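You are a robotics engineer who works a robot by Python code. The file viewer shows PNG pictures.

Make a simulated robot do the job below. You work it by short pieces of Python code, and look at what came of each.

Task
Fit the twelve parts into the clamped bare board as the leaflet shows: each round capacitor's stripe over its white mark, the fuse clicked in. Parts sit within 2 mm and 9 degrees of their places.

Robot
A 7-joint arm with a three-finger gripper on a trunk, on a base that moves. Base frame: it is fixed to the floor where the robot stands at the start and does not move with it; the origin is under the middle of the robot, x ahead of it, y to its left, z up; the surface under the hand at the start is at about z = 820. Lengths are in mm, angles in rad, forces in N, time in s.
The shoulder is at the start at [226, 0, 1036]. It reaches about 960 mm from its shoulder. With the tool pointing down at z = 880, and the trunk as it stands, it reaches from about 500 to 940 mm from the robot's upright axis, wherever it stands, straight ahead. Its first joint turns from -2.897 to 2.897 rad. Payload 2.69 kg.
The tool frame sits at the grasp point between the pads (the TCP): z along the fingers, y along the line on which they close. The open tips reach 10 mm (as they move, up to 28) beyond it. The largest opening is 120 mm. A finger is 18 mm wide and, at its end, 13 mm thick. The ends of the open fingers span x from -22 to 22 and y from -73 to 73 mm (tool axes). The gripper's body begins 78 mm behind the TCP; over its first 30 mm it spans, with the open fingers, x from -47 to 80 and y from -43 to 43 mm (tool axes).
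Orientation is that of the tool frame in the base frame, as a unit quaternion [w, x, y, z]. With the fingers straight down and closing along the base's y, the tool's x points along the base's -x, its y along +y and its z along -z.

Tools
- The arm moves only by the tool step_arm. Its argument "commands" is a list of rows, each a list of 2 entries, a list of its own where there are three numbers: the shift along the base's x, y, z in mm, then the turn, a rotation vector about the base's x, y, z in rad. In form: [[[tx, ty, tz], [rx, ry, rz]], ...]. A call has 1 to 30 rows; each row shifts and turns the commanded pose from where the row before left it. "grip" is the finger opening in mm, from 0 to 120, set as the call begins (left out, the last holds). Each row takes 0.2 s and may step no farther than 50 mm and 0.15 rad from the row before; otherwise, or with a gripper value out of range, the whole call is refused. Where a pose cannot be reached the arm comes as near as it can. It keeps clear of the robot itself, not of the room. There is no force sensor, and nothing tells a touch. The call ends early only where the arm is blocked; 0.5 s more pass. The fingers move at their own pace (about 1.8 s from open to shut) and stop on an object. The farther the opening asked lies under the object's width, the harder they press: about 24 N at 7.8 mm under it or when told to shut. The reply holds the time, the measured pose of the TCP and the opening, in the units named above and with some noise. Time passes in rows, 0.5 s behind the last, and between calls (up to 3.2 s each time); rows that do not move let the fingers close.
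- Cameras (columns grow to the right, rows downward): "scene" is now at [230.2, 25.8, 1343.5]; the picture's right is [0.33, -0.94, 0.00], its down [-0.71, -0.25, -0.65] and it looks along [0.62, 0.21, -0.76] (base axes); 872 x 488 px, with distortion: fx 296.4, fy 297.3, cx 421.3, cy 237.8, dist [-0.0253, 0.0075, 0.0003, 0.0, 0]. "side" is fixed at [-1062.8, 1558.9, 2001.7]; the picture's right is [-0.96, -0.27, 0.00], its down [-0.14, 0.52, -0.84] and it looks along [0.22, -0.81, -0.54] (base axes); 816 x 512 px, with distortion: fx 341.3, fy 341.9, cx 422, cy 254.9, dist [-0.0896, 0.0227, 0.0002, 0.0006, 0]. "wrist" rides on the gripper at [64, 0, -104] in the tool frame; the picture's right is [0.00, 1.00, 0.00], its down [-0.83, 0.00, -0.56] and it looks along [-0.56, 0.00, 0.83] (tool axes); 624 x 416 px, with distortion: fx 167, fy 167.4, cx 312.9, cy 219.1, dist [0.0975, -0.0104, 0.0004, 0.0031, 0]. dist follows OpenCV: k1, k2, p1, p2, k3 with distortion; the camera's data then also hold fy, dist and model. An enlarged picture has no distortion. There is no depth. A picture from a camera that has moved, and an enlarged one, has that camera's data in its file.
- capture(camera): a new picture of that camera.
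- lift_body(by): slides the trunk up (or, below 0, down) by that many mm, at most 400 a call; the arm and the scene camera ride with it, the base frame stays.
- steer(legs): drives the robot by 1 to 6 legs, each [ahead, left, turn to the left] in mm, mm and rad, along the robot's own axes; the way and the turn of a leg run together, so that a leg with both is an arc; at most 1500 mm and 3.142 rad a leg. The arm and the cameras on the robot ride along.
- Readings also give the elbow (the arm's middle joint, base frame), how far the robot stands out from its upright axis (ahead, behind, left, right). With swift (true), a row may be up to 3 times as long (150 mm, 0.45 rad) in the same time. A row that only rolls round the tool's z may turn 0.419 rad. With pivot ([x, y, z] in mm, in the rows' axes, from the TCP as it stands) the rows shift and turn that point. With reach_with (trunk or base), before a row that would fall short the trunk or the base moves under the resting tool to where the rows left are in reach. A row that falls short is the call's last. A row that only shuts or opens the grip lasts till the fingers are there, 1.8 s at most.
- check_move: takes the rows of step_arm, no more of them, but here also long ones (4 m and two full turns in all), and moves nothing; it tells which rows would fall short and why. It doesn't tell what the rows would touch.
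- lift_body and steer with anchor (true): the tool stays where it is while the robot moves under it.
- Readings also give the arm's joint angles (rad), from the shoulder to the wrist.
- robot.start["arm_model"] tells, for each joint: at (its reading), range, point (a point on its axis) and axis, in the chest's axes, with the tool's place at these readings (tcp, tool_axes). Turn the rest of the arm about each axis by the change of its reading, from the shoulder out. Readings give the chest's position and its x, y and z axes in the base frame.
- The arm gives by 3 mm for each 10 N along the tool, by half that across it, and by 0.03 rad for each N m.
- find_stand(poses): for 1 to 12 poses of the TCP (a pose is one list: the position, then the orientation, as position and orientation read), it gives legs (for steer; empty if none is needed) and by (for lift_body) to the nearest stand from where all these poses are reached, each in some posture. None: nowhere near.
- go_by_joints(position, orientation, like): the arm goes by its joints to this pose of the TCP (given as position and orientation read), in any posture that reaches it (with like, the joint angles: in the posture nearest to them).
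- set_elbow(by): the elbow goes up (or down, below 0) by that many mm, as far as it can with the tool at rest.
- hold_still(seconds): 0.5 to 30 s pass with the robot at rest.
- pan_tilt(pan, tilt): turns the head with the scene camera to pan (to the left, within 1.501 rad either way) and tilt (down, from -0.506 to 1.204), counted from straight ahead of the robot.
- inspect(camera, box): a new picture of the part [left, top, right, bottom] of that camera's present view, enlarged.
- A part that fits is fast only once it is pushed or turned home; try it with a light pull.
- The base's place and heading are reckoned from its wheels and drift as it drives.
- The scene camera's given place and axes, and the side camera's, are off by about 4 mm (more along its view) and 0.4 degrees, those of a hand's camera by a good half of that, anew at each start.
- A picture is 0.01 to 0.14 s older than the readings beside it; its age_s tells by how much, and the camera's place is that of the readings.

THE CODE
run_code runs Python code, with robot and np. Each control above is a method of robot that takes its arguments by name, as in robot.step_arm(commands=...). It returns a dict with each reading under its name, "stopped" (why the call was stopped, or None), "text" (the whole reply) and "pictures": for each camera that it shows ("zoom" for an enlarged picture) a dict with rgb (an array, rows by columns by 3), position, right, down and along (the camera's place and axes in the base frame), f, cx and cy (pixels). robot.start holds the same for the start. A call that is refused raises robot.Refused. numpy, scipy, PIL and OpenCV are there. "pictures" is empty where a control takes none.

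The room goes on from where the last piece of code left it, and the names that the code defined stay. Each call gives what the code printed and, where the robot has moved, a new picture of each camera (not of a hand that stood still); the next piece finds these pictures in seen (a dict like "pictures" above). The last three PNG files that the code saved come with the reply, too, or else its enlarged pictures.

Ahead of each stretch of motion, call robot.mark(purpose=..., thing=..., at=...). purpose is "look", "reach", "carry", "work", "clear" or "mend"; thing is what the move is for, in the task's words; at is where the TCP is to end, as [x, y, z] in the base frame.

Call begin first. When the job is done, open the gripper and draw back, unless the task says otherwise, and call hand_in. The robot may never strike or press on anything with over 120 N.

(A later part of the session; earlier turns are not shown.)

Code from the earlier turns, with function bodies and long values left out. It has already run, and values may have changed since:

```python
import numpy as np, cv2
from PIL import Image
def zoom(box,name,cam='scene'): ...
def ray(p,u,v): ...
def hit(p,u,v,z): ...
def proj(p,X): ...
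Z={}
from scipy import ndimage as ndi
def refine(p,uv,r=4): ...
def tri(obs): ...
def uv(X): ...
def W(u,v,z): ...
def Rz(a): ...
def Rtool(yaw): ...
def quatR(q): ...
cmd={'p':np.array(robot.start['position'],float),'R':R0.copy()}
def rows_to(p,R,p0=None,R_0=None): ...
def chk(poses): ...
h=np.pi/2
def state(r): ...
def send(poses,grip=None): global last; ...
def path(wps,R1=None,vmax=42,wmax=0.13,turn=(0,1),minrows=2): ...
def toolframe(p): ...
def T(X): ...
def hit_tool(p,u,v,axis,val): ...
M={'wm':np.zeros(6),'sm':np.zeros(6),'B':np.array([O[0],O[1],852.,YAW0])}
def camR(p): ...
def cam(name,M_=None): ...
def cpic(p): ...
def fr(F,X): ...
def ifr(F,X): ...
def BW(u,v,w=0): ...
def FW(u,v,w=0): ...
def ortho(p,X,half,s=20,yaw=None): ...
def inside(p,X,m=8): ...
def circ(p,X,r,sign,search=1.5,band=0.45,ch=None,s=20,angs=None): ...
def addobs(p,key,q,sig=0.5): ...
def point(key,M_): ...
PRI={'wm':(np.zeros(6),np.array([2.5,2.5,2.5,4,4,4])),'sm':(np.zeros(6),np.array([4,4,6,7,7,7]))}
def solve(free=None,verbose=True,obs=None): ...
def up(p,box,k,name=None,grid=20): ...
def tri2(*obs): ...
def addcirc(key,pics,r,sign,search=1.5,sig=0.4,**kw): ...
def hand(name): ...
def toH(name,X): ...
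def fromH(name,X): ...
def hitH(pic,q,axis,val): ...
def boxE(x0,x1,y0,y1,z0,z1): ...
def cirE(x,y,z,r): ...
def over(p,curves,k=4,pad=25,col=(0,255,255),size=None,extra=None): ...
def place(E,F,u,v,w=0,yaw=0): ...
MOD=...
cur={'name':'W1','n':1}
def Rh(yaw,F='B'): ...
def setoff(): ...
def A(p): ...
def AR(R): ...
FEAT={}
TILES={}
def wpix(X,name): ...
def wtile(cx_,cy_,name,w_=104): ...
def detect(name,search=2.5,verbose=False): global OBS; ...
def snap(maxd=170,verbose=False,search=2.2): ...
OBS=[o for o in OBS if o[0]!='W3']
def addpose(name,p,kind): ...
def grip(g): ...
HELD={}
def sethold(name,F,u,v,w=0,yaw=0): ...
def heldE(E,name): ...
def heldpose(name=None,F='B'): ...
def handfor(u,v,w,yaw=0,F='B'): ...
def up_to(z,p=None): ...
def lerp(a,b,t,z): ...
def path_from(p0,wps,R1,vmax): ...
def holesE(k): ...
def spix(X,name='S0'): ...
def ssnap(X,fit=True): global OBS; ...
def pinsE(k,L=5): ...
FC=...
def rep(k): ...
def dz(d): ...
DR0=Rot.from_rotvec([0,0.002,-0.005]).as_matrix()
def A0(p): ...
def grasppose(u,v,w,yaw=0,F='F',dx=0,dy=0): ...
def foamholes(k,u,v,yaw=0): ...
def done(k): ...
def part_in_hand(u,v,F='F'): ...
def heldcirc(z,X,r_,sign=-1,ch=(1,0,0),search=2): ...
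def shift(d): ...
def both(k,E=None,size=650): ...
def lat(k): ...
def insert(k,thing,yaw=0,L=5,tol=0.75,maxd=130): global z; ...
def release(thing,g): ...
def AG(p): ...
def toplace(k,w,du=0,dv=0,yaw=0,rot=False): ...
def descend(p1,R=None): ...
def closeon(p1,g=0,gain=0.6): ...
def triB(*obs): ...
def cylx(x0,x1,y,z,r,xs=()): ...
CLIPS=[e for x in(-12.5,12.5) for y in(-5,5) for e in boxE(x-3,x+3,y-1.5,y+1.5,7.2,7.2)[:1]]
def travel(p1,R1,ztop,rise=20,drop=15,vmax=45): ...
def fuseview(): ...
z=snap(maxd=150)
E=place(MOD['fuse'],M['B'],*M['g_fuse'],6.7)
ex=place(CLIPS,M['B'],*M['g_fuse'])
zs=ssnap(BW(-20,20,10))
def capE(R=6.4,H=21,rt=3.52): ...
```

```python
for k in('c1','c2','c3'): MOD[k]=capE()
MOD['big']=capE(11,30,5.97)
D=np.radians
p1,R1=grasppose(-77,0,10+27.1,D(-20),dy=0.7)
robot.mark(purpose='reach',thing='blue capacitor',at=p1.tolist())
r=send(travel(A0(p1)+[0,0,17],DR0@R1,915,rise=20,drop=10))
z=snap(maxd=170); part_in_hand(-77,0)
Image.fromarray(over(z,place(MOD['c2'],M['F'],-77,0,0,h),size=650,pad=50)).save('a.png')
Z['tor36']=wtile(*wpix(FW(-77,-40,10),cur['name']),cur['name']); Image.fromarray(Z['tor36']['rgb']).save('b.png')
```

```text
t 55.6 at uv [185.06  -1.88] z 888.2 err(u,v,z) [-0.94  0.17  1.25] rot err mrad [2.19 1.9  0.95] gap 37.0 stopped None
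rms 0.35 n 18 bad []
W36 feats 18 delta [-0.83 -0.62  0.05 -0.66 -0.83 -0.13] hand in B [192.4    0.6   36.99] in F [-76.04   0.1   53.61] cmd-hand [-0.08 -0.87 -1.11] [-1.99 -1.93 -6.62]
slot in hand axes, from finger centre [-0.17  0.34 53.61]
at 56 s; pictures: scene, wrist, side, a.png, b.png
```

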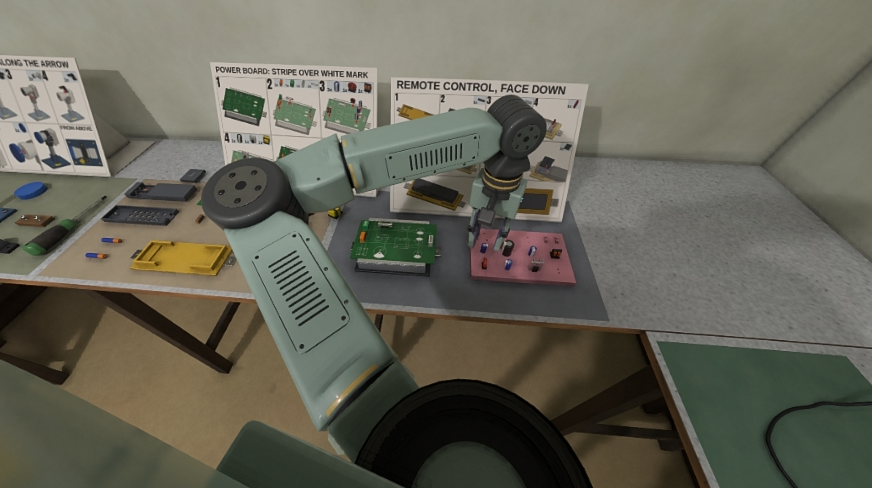

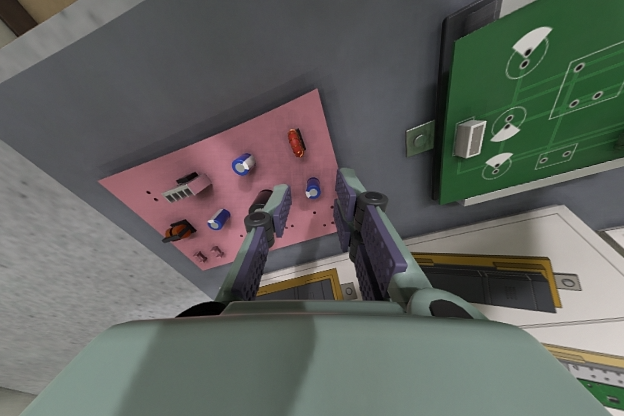

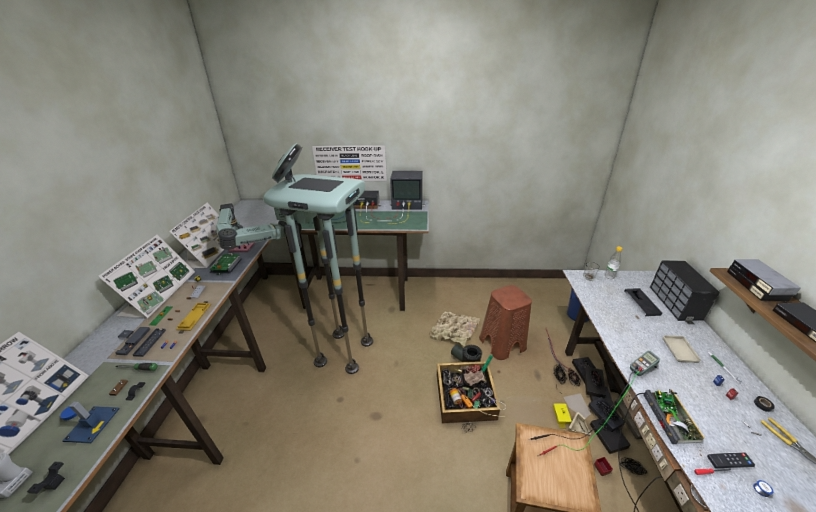

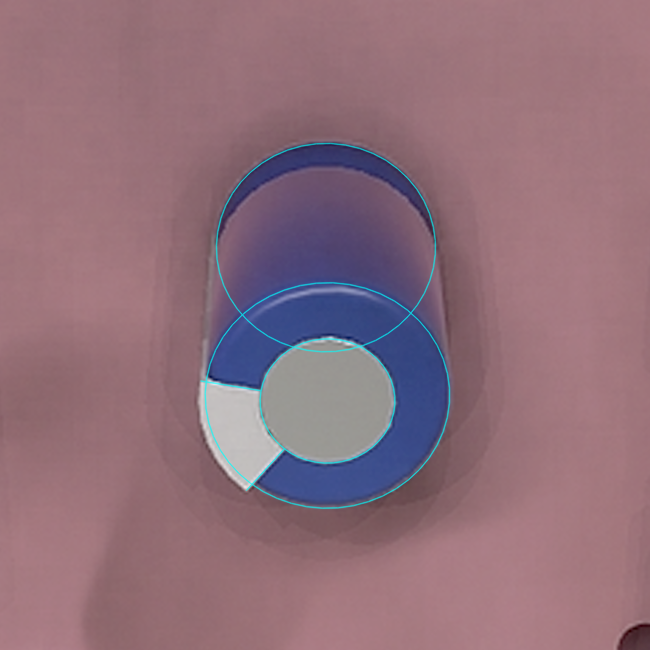

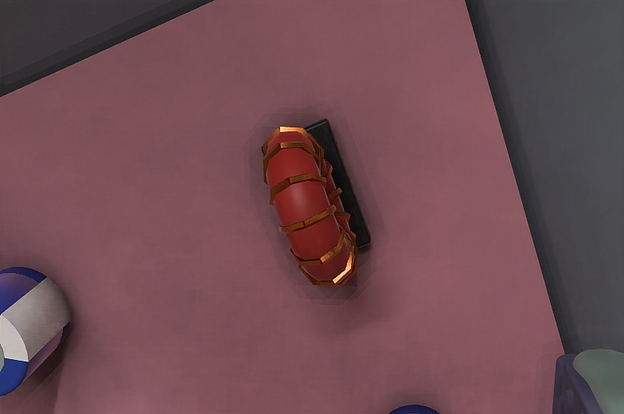

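```python
def descend(p1,R=None,g=None):
    q=AG(p1); R=cmd['R'] if R is None else R; z0=cmd['p'][2]
    return send([(up_to(z0+(q[2]-z0)*f,q),R) for f in (0.25,0.65,0.92,1)],grip=g)
def capfit(z,H=21.15,rt=3.52,R=6.4,apply=True):
    d=heldcirc(z,(0,0,H),rt)
    if apply: shift([d[0],d[1],0])
    Xw=heldE([np.array([(0,0,H)],float)],z['pose'])[0][0]; Rp=hand(z['pose'])[1]@HELD['R']
    a=np.radians(np.arange(-90,90.1,0.25)); vals=[]
    for rr in np.linspace(rt+0.6,R-0.7,6):
        P=Xw+np.stack([rr*np.sin(a),-rr*np.cos(a),0*a],1)@Rp.T; q=proj(cpic(z),P)
        vals.append(ndi.map_coordinates(z['rgb'][...,0].astype(float),[q[:,1],q[:,0]],order=1))
    v=np.mean(vals,0); g=ndi.gaussian_filter1d(v,4,order=1); a0,a1=np.degrees(a[g.argmax()]),np.degrees(a[g.argmin()])
    print('stripe edges',a0,a1)
    if apply and 52<a1-a0<68: HELD['R']=HELD['R']@Rz(np.radians((a0+a1)/2))
def pick(p1,u,v,g=None,want=(0,0),tol=(1.0,0.9)):
    global z
    descend(p1,g=g); z=snap(maxd=190); part_in_hand(u,v)
    d=(toH(cur['name'],FW(u,v))-FC)[:2]-want
    if abs(d[0])>tol[0] or abs(d[1])>tol[1]:
        q=AG(p1); q[2]=cmd['p'][2]; send([(q,cmd['R'])])
    grip(0); z=snap(maxd=190); part_in_hand(u,v)
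FEAT.pop(('f3','ca'))
pick(p1,-77,0,22,(0,0.7))
sethold(cur['name'],M['F'],-77,0,0,h); capfit(z)
Image.fromarray(over(z,heldE(MOD['c2'],cur['name']),size=750,pad=50)).save('a.png')
```

```text
t 56.7 at uv [186.32  -1.38] z 870.5 err(u,v,z) [0.16 0.76 0.06] rot err mrad [ 2.08 -0.1  -9.04] gap 22.0 stopped None
rms 0.56 n 17 bad []
W37 feats 17 delta [-0.63 -1.6  -0.43 -0.04  0.72 -0.8 ] hand in B [193.55   0.66  20.13] in F [-74.89   0.16  36.74] cmd-hand [-0.47  0.05 -0.75] [-1.55 -2.29  2.46]
slot in hand axes, from finger centre [ 0.35  1.44 36.75]
t 57.7 at uv [186.32  -1.38] z 870.5 err(u,v,z) [0.16 0.76 0.06] rot err mrad [ 0.18  1.99 -9.04] gap 11.6 stopped None
rms 0.5 n 17 bad []
W38 feats 17 delta [-0.7  -1.57 -0.47 -0.06  0.65 -0.82] hand in B [193.54   0.66  20.08] in F [-74.9    0.16  36.7 ] cmd-hand [-0.47  0.04 -0.7 ] [-1.41 -2.27  2.46]
slot in hand axes, from finger centre [ 0.35  1.43 36.7 ]
held [ 0.72  1.88 36.7 ] [179.86   0.22 159.57]
circle (0, 0, 21.15) off (part axes) [-0.34 -0.68  0.  ] r,rms,share [3.53 0.04 0.89]
stripe edges -29.500000000000004 31.750000000000004
at 58 s; pictures: scene, wrist, side, a.png
```

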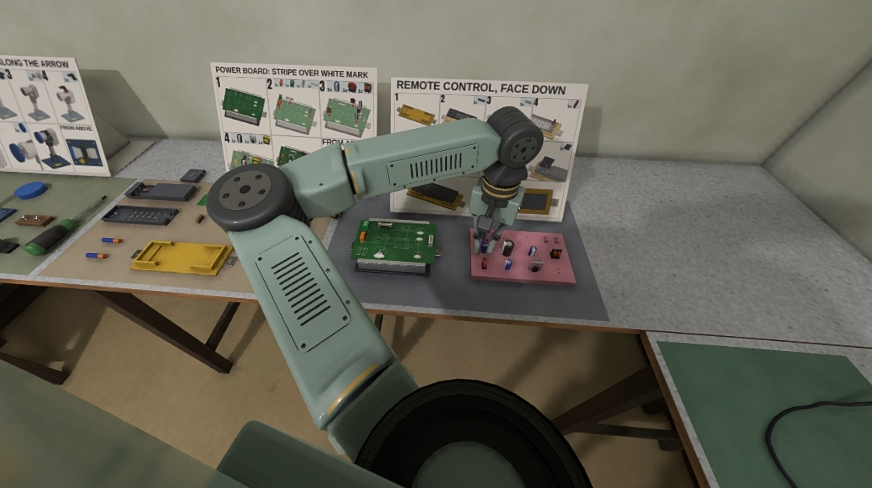

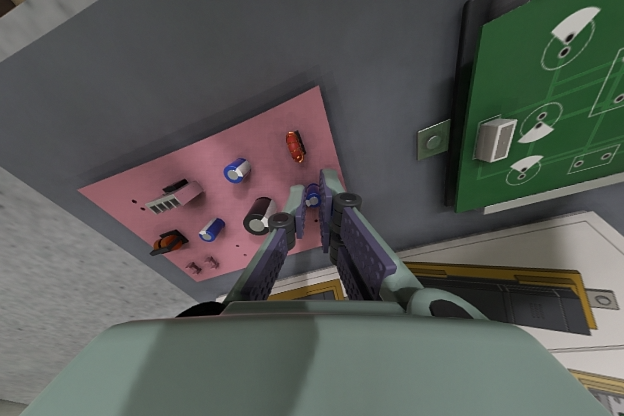

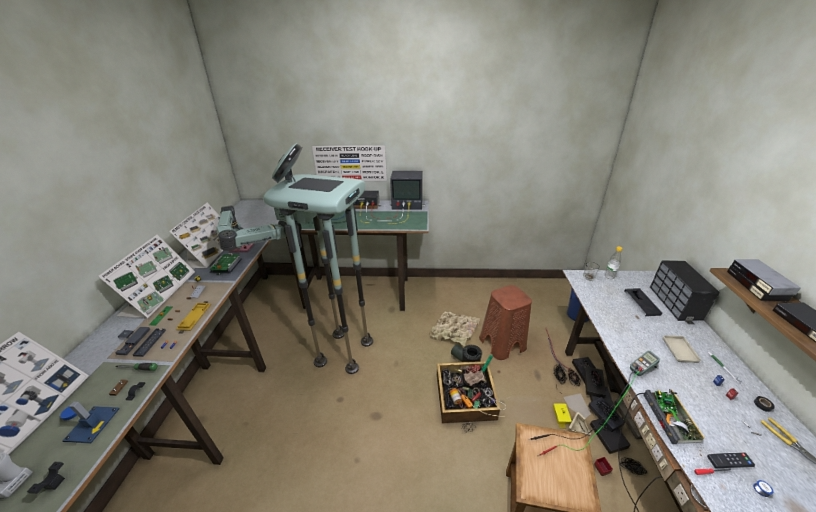

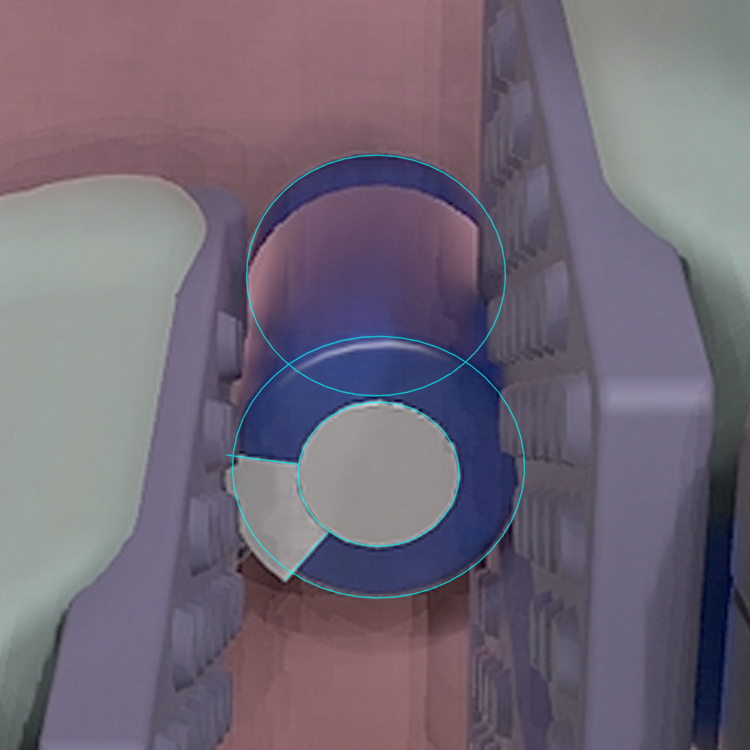

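```python
M['s_ca']=np.array([-77.,0]); foamholes('c2',-77,0,h)
def carry(k,thing,yaw=0,w=9,ztop=920,rise=22,bias=(0,-0.8,0.8)):
    global z,zs
    p1,R1=handfor(*M['g_'+k],w,yaw)
    robot.mark(purpose='carry',thing=thing,at=handfor(*M['g_'+k],0,yaw)[0].tolist())
    send(travel(A0(p1)+bias,DR0@R1,ztop,rise=rise,drop=14))
    z=snap(maxd=170); rep(k); zs=ssnap(BW(0,5,10))
carry('c2','blue capacitor',np.pi,ztop=922)
capfit(z); rep('c2'); both('c2')
```

```text
t 61.3 at uv [43.95 -0.76] z 896.2 err(u,v,z) [-1.21 -0.6   0.25] rot err mrad [-1.43 -3.19 -5.98] gap 11.6 stopped None
rms 0.12 n 4 bad []
W39 feats 4 delta [ 0.65 -0.32  0.62  0.34  2.07 -1.06] hand in B [50.34  2.12 46.13] in F [-218.1     1.56   62.74] cmd-hand [ 0.96 -1.87 -1.23] [ 0.65  2.15 -0.29]
part off place (u,v,w) [-0.68 -0.81  9.43] angles [  0.     0.04 179.73]
rms 0.2 n 16 bad []
S39 16 [ 0.07 -0.03 -0.2   0.02  0.02  0.06]
circle (0, 0, 21.15) off (part axes) [0.02 0.02 0.  ] r,rms,share [3.52 0.03 0.97]
stripe edges -29.75 30.25
part off place (u,v,w) [-0.7  -0.83  9.43] angles [  0.     0.04 179.98]
at 61 s; pictures: scene, wrist, side, a.png
```

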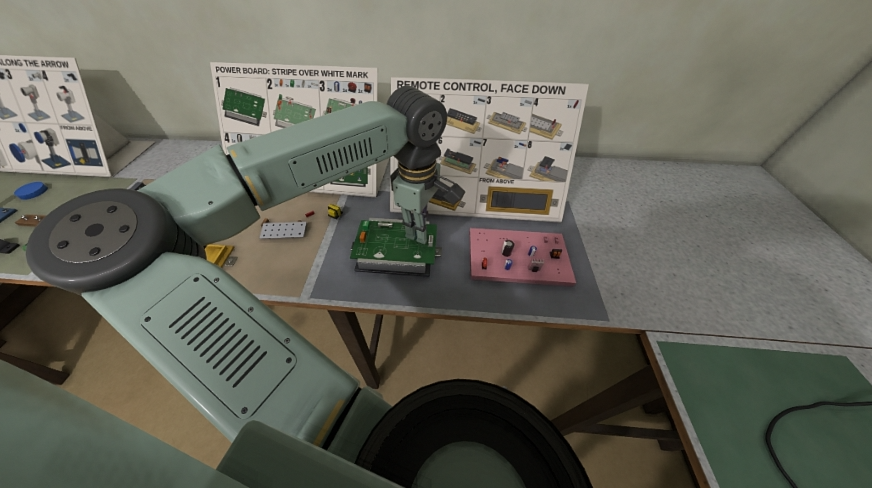

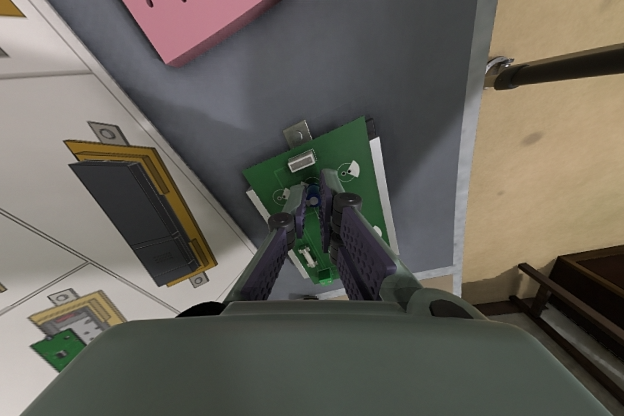

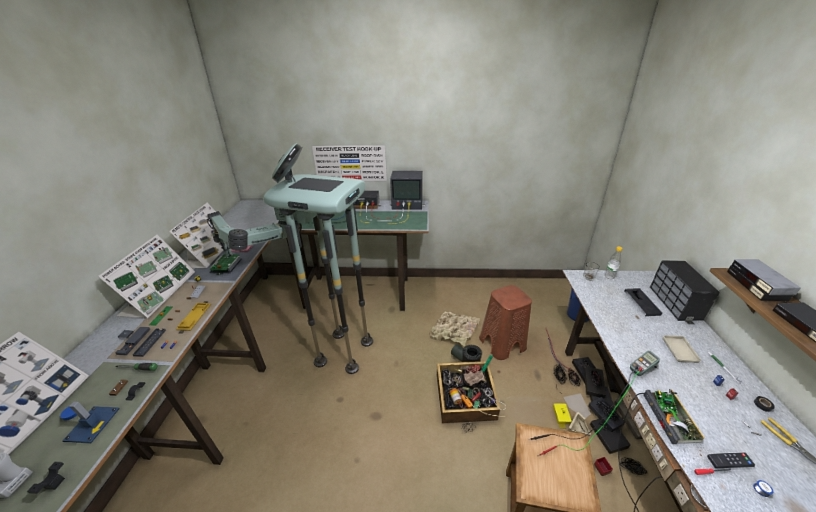

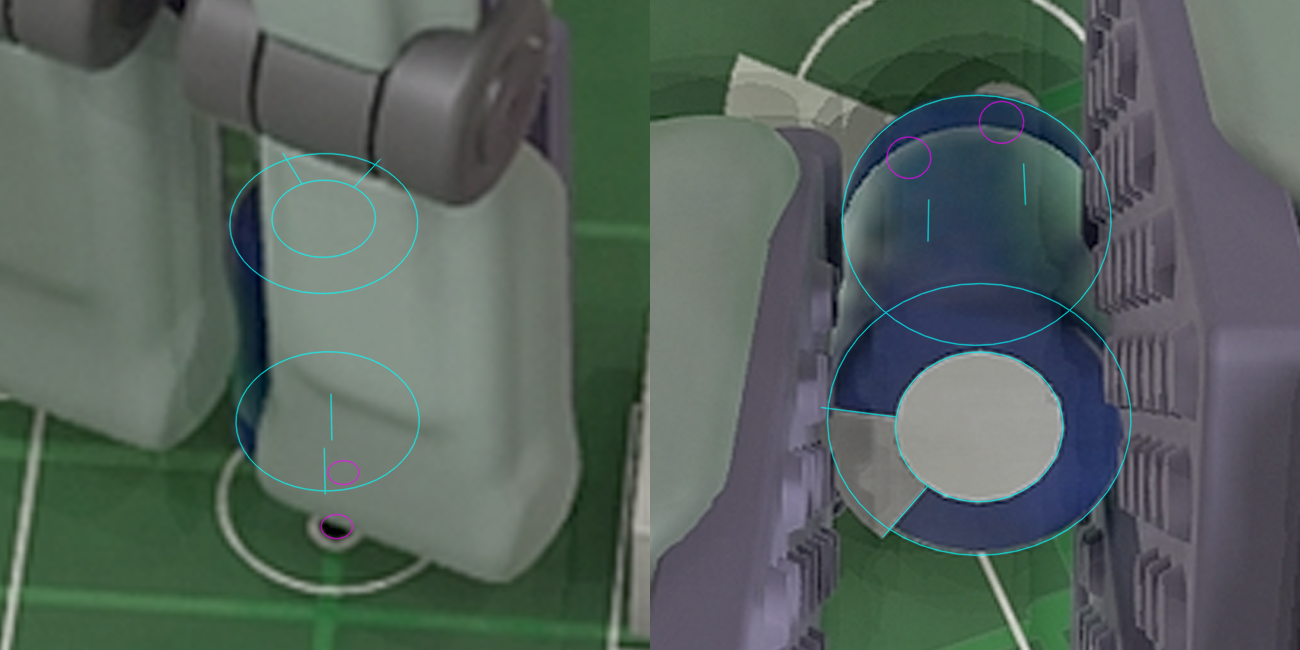

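```python
def landmark(n,z,X,r_,search=1.5):
    c=circ(z,BW(*X),r_,-1,search,ch=(1,0,0))
    if c is None or c[3]<0.7: print(n,'not seen'); return
    M[n]=ifr(M['B'],c[0]); PRI[n]=(M[n].copy(),np.array([.05,.05,.1])); FEAT[('b3',n)]=dict(r=r_,sign=-1,ch=(1,0,0)); print(n,M[n],'off',M[n]-X,np.round(c[1:4],2))
for nm in ('W30','W31'):
  for p in TILES[nm]:
    if inside(p,BW(-70.5,36.5,15.35),40) and inside(p,BW(-70.5,28.5,15.35),40):
        landmark('bt0',p,(-70.5,36.5,15.35),2.35); landmark('bt1',p,(-70.5,28.5,15.35),2.35)
insert('c2','blue capacitor',np.pi,maxd=190)
capfit(z,apply=False); zs=ssnap(BW(0,5,10)); both('c2')
```

```text
t 61.8 at uv [43.4   0.31] z 894.0 err(u,v,z) [-2.21 -0.06  1.28] rot err mrad [-1.43 -3.19 -5.98] gap 11.6 stopped None
rms 0.06 n 4 bad []
W40 feats 4 delta [ 0.52 -0.39  0.09  0.89  1.23  0.36] hand in B [50.2   2.98 42.85] in F [-218.24    2.42   59.46] cmd-hand [ 0.79 -2.52 -1.19] [0.37 2.49 0.9 ]
part off place (u,v,w) [-0.85  0.05  6.15] angles [ -0.02   0.03 179.91]
t 62.3 at uv [43.57 -0.25] z 892.9 err(u,v,z) [-2.59 -0.59  0.13] rot err mrad [ 1.4  -3.36 -5.99] gap 11.6 stopped None
rms 0.13 n 4 bad []
W41 feats 4 delta [-0.43  0.11  0.8  -0.53 -0.66 -0.45] hand in B [51.21  3.   42.95] in F [-217.23    2.44   59.56] cmd-hand [ 0.63 -2.09 -1.24] [-1.1   5.12  1.72]
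part off place (u,v,w) [0.13 0.17 6.25] angles [ -0.19  -0.02 179.87]
t 63.3 at uv [44.13  0.33] z 886.8 err(u,v,z) [-1.95  0.09  2.28] rot err mrad [ 1.4  -3.36 -5.99] gap 11.6 stopped None
rms 0.12 n 4 bad []
W42 feats 4 delta [ 0.48  0.26  0.14 -0.44  0.93  1.12] hand in B [50.51  3.46 36.44] in F [-217.93    2.9    53.06] cmd-hand [ 0.24 -2.83 -2.99] [0.78 2.62 1.16]
part off place (u,v,w) [-0.52  0.52 -0.25] angles [ -0.02   0.05 179.9 ]
circle (0, 0, 21.15) off (part axes) [0. 0. 0.] r,rms,share [3.52 0.02 1.  ]
stripe edges -29.999999999999996 29.999999999999996
rms 0.16 n 16 bad []
S42 16 [ 0.03 -0.02 -0.11  0.    0.01  0.06]
at 63 s; pictures: scene, wrist, side, a.png
```

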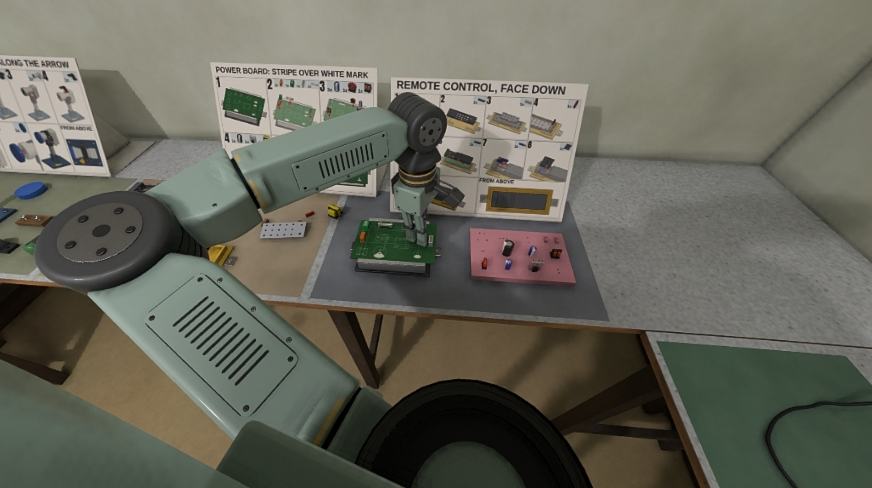

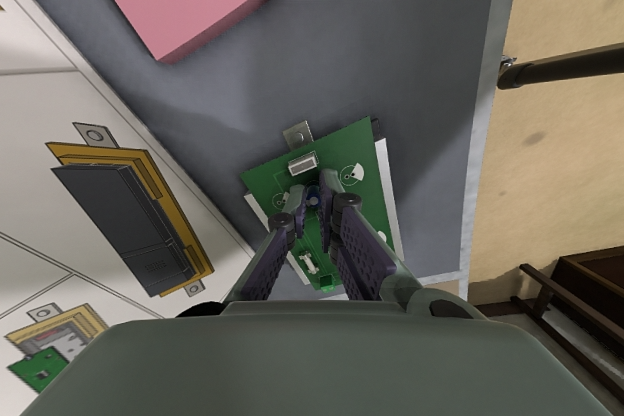

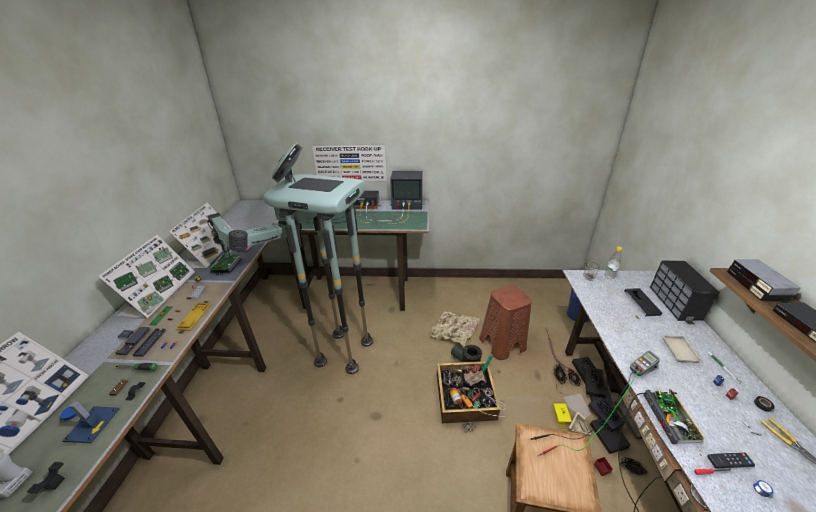

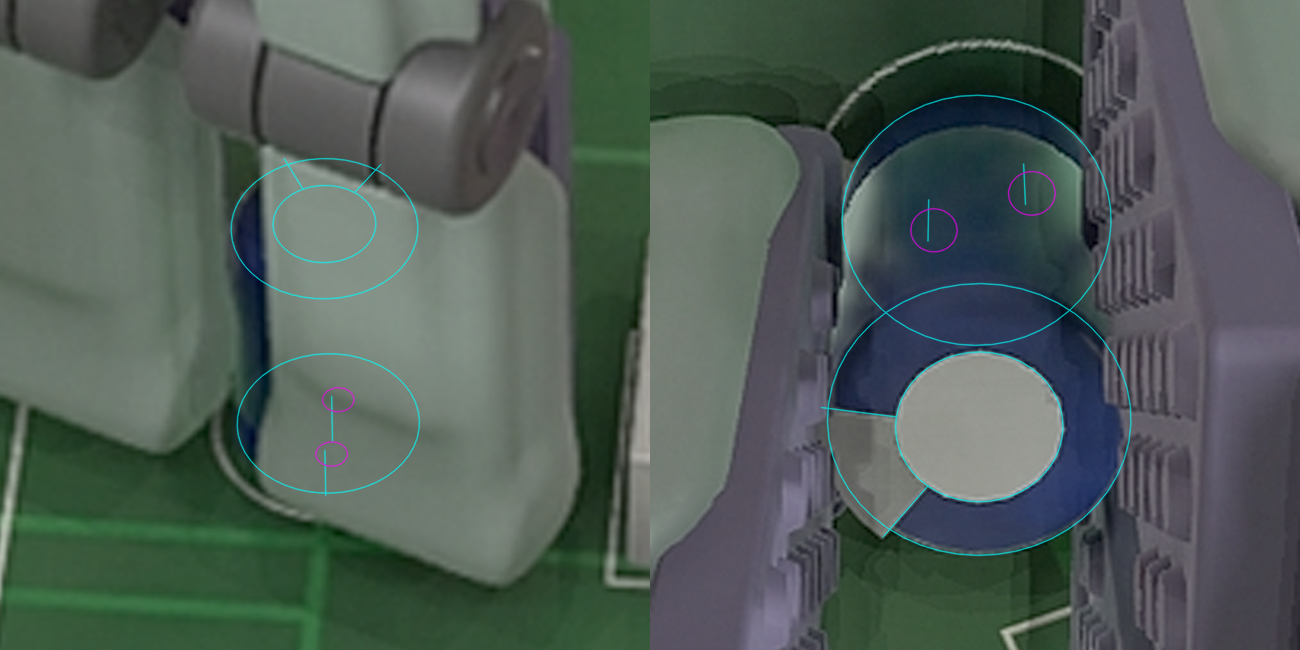

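```python
done('c2')
def approach(u,v,wtip,yaw,thing,hover=17,dx=0,dy=0,ztop=922,rise=20,tip=27.1):
    global z
    p1,R1=grasppose(u,v,wtip+tip,yaw,dx=dx,dy=dy)
    robot.mark(purpose='reach',thing=thing,at=p1.tolist())
    send(travel(A0(p1)+[0,0,hover],DR0@R1,ztop,rise=rise,drop=10))
    z=snap(maxd=190); part_in_hand(u,v); return p1
release('blue capacitor',21)
p1=approach(-29,-40,10,0,'blue capacitor',dy=0.7)
zs=ssnap(BW(40,5,10))
Image.fromarray(np.hstack([over(z,place(MOD['c3'],M['F'],-29,-40,0,-h),size=600,pad=50),over(zs,place(MOD['c2'],M['B'],*M['g_c2'],0,np.pi),size=600,pad=50)])).save('a.png')
```

```text
t 64.0 at uv [43.62  0.36] z 886.8 err(u,v,z) [-2.46  0.12  1.28] rot err mrad [-0.11 -4.69 -5.98] gap 21.3 stopped None
t 67.0 at uv [231.57 -40.54] z 887.3 err(u,v,z) [-2.47  0.98  0.35] rot err mrad [-2.5   1.72 -7.58] gap 21.3 stopped None
rms 0.36 n 7 bad []
W43 feats 7 delta [-0.69 -1.73  0.57  0.29  1.34 -1.22] hand in B [239.22 -38.32  36.58] in F [-29.2  -38.81  53.2 ] cmd-hand [-0.46 -2.11 -0.7 ] [ 3.63 -0.83  2.3 ]
slot in hand axes, from finger centre [ 0.63 -0.5  53.2 ]
rms 0.23 n 22 bad []
S43 22 [ 0.02  0.01  0.17  0.02 -0.07  0.15]
at 67 s; pictures: scene, wrist, side, a.png
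```

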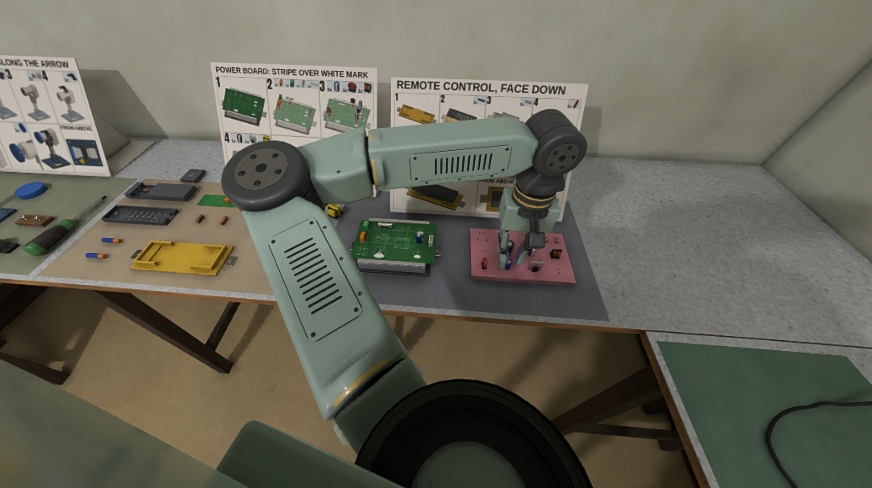

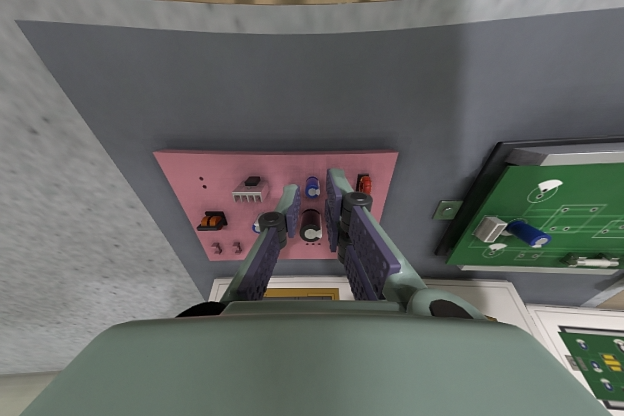

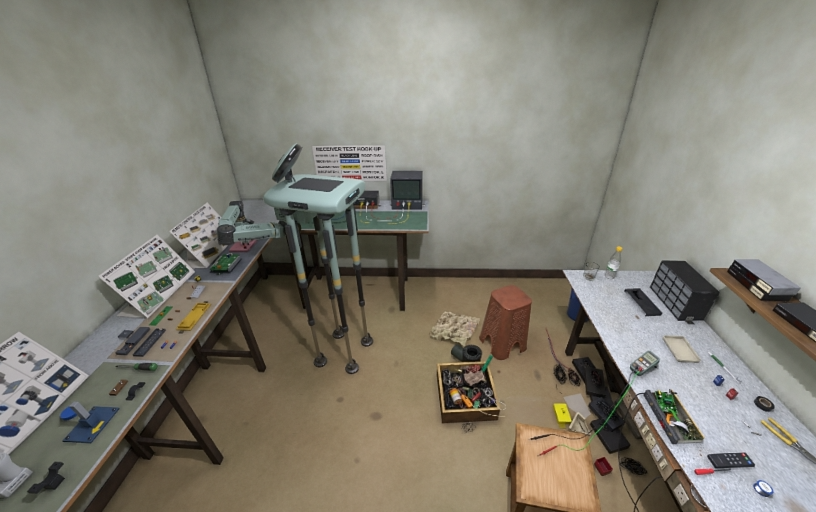

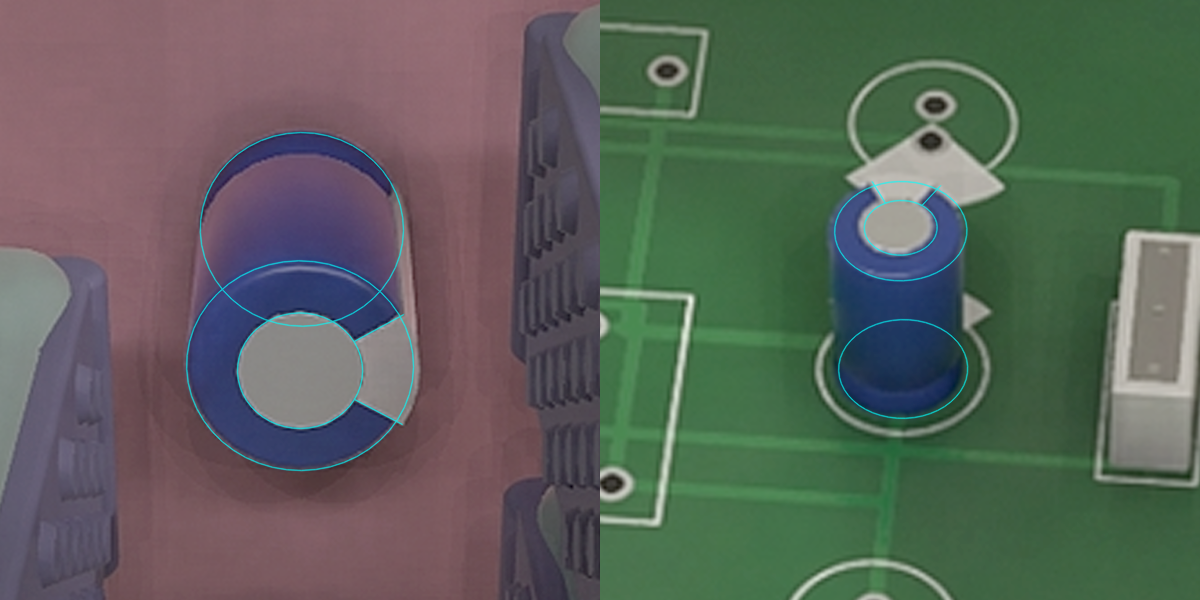

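```python
landmark('bc2',zs,(51.5,1.5,21.1),3.55)
FEAT.pop(('f3','cc'))
pick(p1,-29,-40,None,(0,0.7))
sethold(cur['name'],M['F'],-29,-40,0,-h); capfit(z)
Image.fromarray(over(z,heldE(MOD['c3'],cur['name']),size=650,pad=50)).save('a.png')
```

```text
bc2 [51.    1.76 21.1 ] off [-0.5   0.26  0.  ] [3.59 0.05 0.82]
t 68.3 at uv [233.81 -41.84] z 871.6 err(u,v,z) [-1.1   0.21  0.75] rot err mrad [-2.49  1.72 -5.6 ] gap 21.3 stopped None
rms 0.24 n 4 bad []
W44 feats 4 delta [ 0.06 -0.01  0.57 -1.36 -0.66 -0.63] hand in B [240.91 -39.22  20.48] in F [-27.51 -39.7   37.1 ] cmd-hand [-0.32 -1.23 -0.69] [ 2.76 -0.14  1.13]
slot in hand axes, from finger centre [-0.16  1.12 37.1 ]
t 69.0 at uv [233.81 -41.84] z 871.5 err(u,v,z) [-1.1   0.21  0.65] rot err mrad [-2.24 -0.27 -5.6 ] gap 11.6 stopped None
rms 0.28 n 5 bad []
W45 feats 5 delta [ 0.14 -0.08  0.66 -1.22 -0.84 -0.7 ] hand in B [240.85 -39.24  20.27] in F [-27.57 -39.72  36.88] cmd-hand [-0.29 -1.28 -0.48] [ 2.95 -0.19  1.22]
slot in hand axes, from finger centre [-0.18  1.07 36.88]
held [ 0.19  1.52 36.88] [179.87  -0.16  -0.36]
circle (0, 0, 21.15) off (part axes) [0.01 0.39 0.  ] r,rms,share [3.53 0.04 0.89]
stripe edges -32.0 28.75
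at 69 s; pictures: scene, wrist, side, a.png
```

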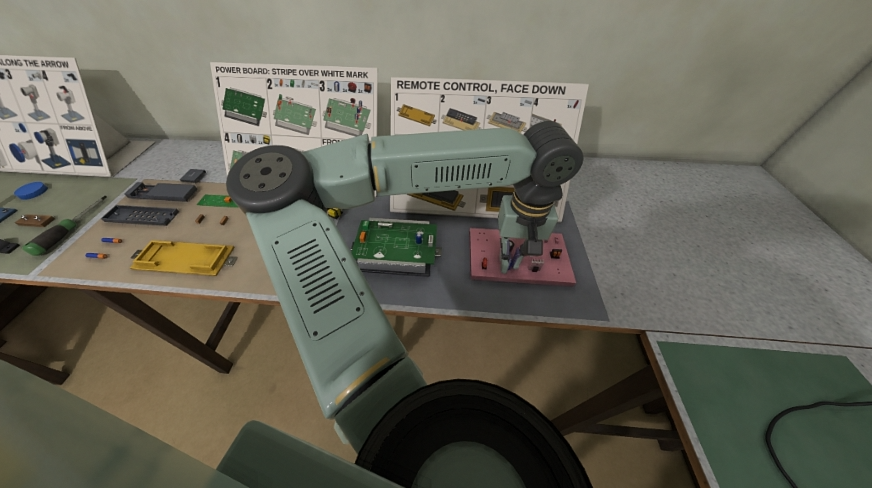

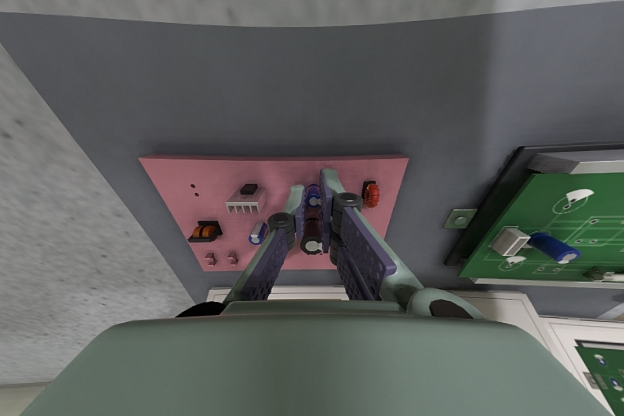

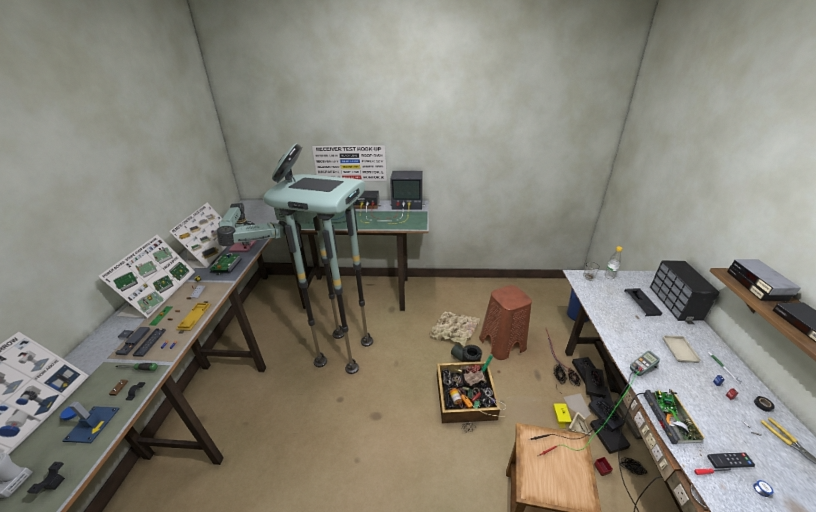

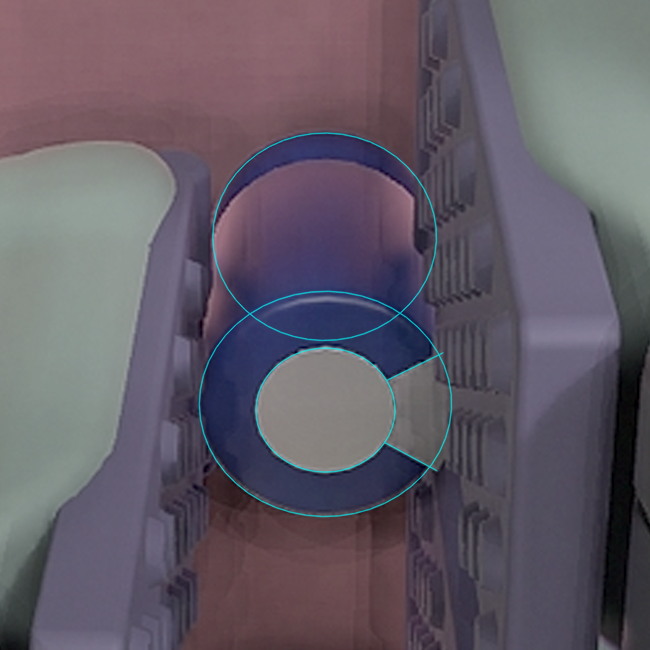

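```python
def besttile(names,X,m=35):
    best=None
    for nm in names:
        for p in TILES[nm]:
            if inside(p,X,m):
                q=proj(cpic(p),X); mm=min(q[0],624-q[0],q[1],416-q[1])
                if best is None or mm>best[0]: best=(mm,p)
        if best: return best[1]
for nm in ('W6','W7','W17','W30'): solve(['d_'+nm],obs=[o for o in OBS if o[0]==nm],verbose=False)
s=8; mos=np.zeros((2*58*s+1,2*90*s+1,3),np.uint8); have=np.zeros(mos.shape[:2],bool)
for nm in ('W30','W17','W6'):
    for p in TILES[nm]:
        im,G=ortho(p,BW(0,0),(90,58),s); q=proj(cpic(p),G); ok=(q[...,0]>3)&(q[...,0]<620)&(q[...,1]>3)&(q[...,1]<410)&~have
        mos[ok]=im[ok]; have|=ok
Image.fromarray(mos).save('a.png')
```

```text
at 69 s; pictures: a.png
```

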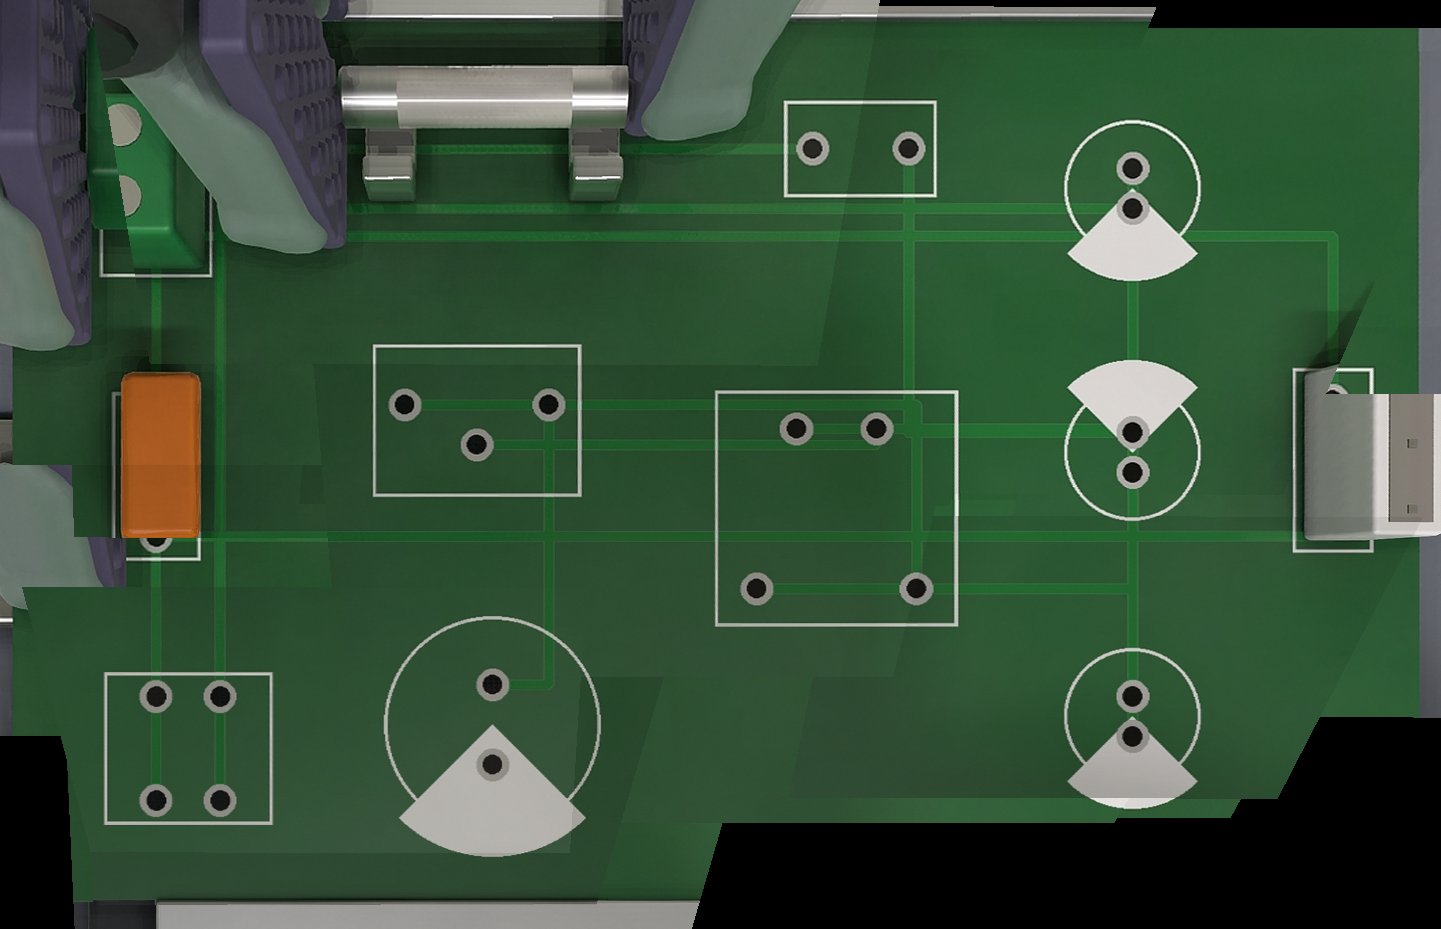

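```python
CORN=[(8.1,45.35),(26.9,45.35),(8.1,33.6),(26.9,33.6),(-43.3,14.8),(-17.5,14.8),(-43.3,-3.9),(-17.5,-3.9),(-0.5,9.1),(29.6,9.1),(-0.5,-20.1),(29.6,-20.1),
(-76.8,-26.2),(-56.1,-26.2),(-76.8,-44.9),(-56.1,-44.9),(71.7,11.9),(81.5,11.9),(71.7,-10.9),(81.5,-10.9),(44,26.3),(59,26.3),(44,9.6),(59,9.6),(44,-39.7),(59,-39.7),(-39.5,-44.1),(-17.5,-44.1),(76.3,28.3),(-65.1,-11.9),(-63.6,23.6)]
def gray(im): return cv2.GaussianBlur(im.astype(np.float32).mean(2),(0,0),1.5)
T_=[]
for i,c in enumerate(CORN):
    X=BW(*c); p=besttile(('W6','W7','W17') if i!=29 else ('W17',),X,22) if i!=30 else besttile(('W17',),X,15)
    if p is None: print('no',c); continue
    im,_=ortho(p,X,2,20); n='k%d'%i; M[n]=np.array([*c,0.]); PRI[n]=(M[n].copy(),np.full(3,.02)); FEAT[('b3',n)]=dict(tpl=gray(im)); T_.append(im)
Image.fromarray(np.vstack([np.hstack((T_+[T_[0]*0]*40)[j*11:j*11+11]) for j in range(3)])).save('b.png')
def match(p,X,tpl,search):
    half=2+int(np.ceil(search)); im,G=ortho(p,X,half,20); S=cv2.matchTemplate(gray(im),tpl,cv2.TM_CCOEFF_NORMED)
    y,x=np.unravel_index(S.argmax(),S.shape)
    if not(0<x<S.shape[1]-1 and 0<y<S.shape[0]-1) or S[y,x]<0.9: return None
    fx=(S[y,x-1]-S[y,x+1])/(2*(S[y,x-1]-2*S[y,x]+S[y,x+1])); fy=(S[y-1,x]-S[y+1,x])/(2*(S[y-1,x]-2*S[y,x]+S[y+1,x]))
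    return np.array([ndi.map_coordinates(G[...,i],[[y+fy+40],[x+fx+40]],order=1)[0] for i in range(3)])
def detect(name,search=2.5,verbose=False):
    global OBS
    OBS=[o for o in OBS if o[0]!=name]; n=0
    for key,f in FEAT.items():
        X=point(key,M); p=besttile((name,),X,22)
        if p is None: continue
        if 'tpl' in f:
            Y=match(p,X,f['tpl'],search)
            if Y is not None: addobs(p,key,proj(cpic(p),Y),0.5); n+=1
            continue
        c=circ(p,X,f['r'],f['sign'],search,ch=f['ch'])
        if c is not None and c[3]>0.7 and abs(c[1]-f['r'])<0.17 and c[4]>0.4: addobs(p,key,proj(cpic(p),c[0]),0.4); n+=1
    return n
def ssnap(X):
    global OBS
    q=spix(X); name='S%d'%cur['n']
    z=zoom([int(q[0]-72),int(q[1]-40),int(q[0]+72),int(q[1]+40)],None); z['pose']=name; addpose(name,z,'s'); TILES[name]=[z]
    OBS=[o for o in OBS if o[0]!=name]; n=0
    for key,f in FEAT.items():
        Xp=point(key,M)
        if not inside(z,Xp,12): continue
        if 'tpl' in f:
            Y=match(z,Xp,cv2.GaussianBlur(f['tpl'],(0,0),4),1)
            if Y is not None: addobs(z,key,proj(cpic(z),Y),0.4); n+=1
            continue
        c=circ(z,Xp,f['r'],f['sign'],1.2,ch=f['ch'],band=0.6)
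        if c is not None and c[3]>0.7 and abs(c[1]-f['r'])<0.25 and c[4]>0.8: addobs(z,key,proj(cpic(z),c[0]),0.3); n+=1
    if n>=2: solve(['d_'+name],obs=[o for o in OBS if o[0]==name],verbose=False)
    return z
foamholes('c3',-29,-40,h)
carry('c3','blue capacitor',0,ztop=922)
capfit(z); rep('c3'); both('c3')
```

```text
no (-65.1, -11.9)
t 72.8 at uv [ 45.23 -33.  ] z 895.6 err(u,v,z) [-0.16  0.55 -0.54] rot err mrad [-3.48  0.22 -6.06] gap 11.6 stopped None
rms 0.54 n 20 bad []
W46 feats 20 delta [ 1.22  1.2   0.49 -1.    0.62 -1.46] hand in B [ 50.34 -31.06  45.52] in F [-218.08  -31.62   62.14] cmd-hand [ 0.79 -2.05 -0.44] [ 2.58 -1.67  0.61]
part off place (u,v,w) [-0.78 -0.76  8.65] angles [-0.24 -0.09 -0.32]
circle (0, 0, 21.15) off (part axes) [-0.   -0.02 -0.  ] r,rms,share [3.52 0.03 0.92]
stripe edges -30.5 29.999999999999996
part off place (u,v,w) [-0.78 -0.77  8.65] angles [-0.24 -0.09 -0.57]
at 73 s; pictures: scene, wrist, side, b.png, a.png
```

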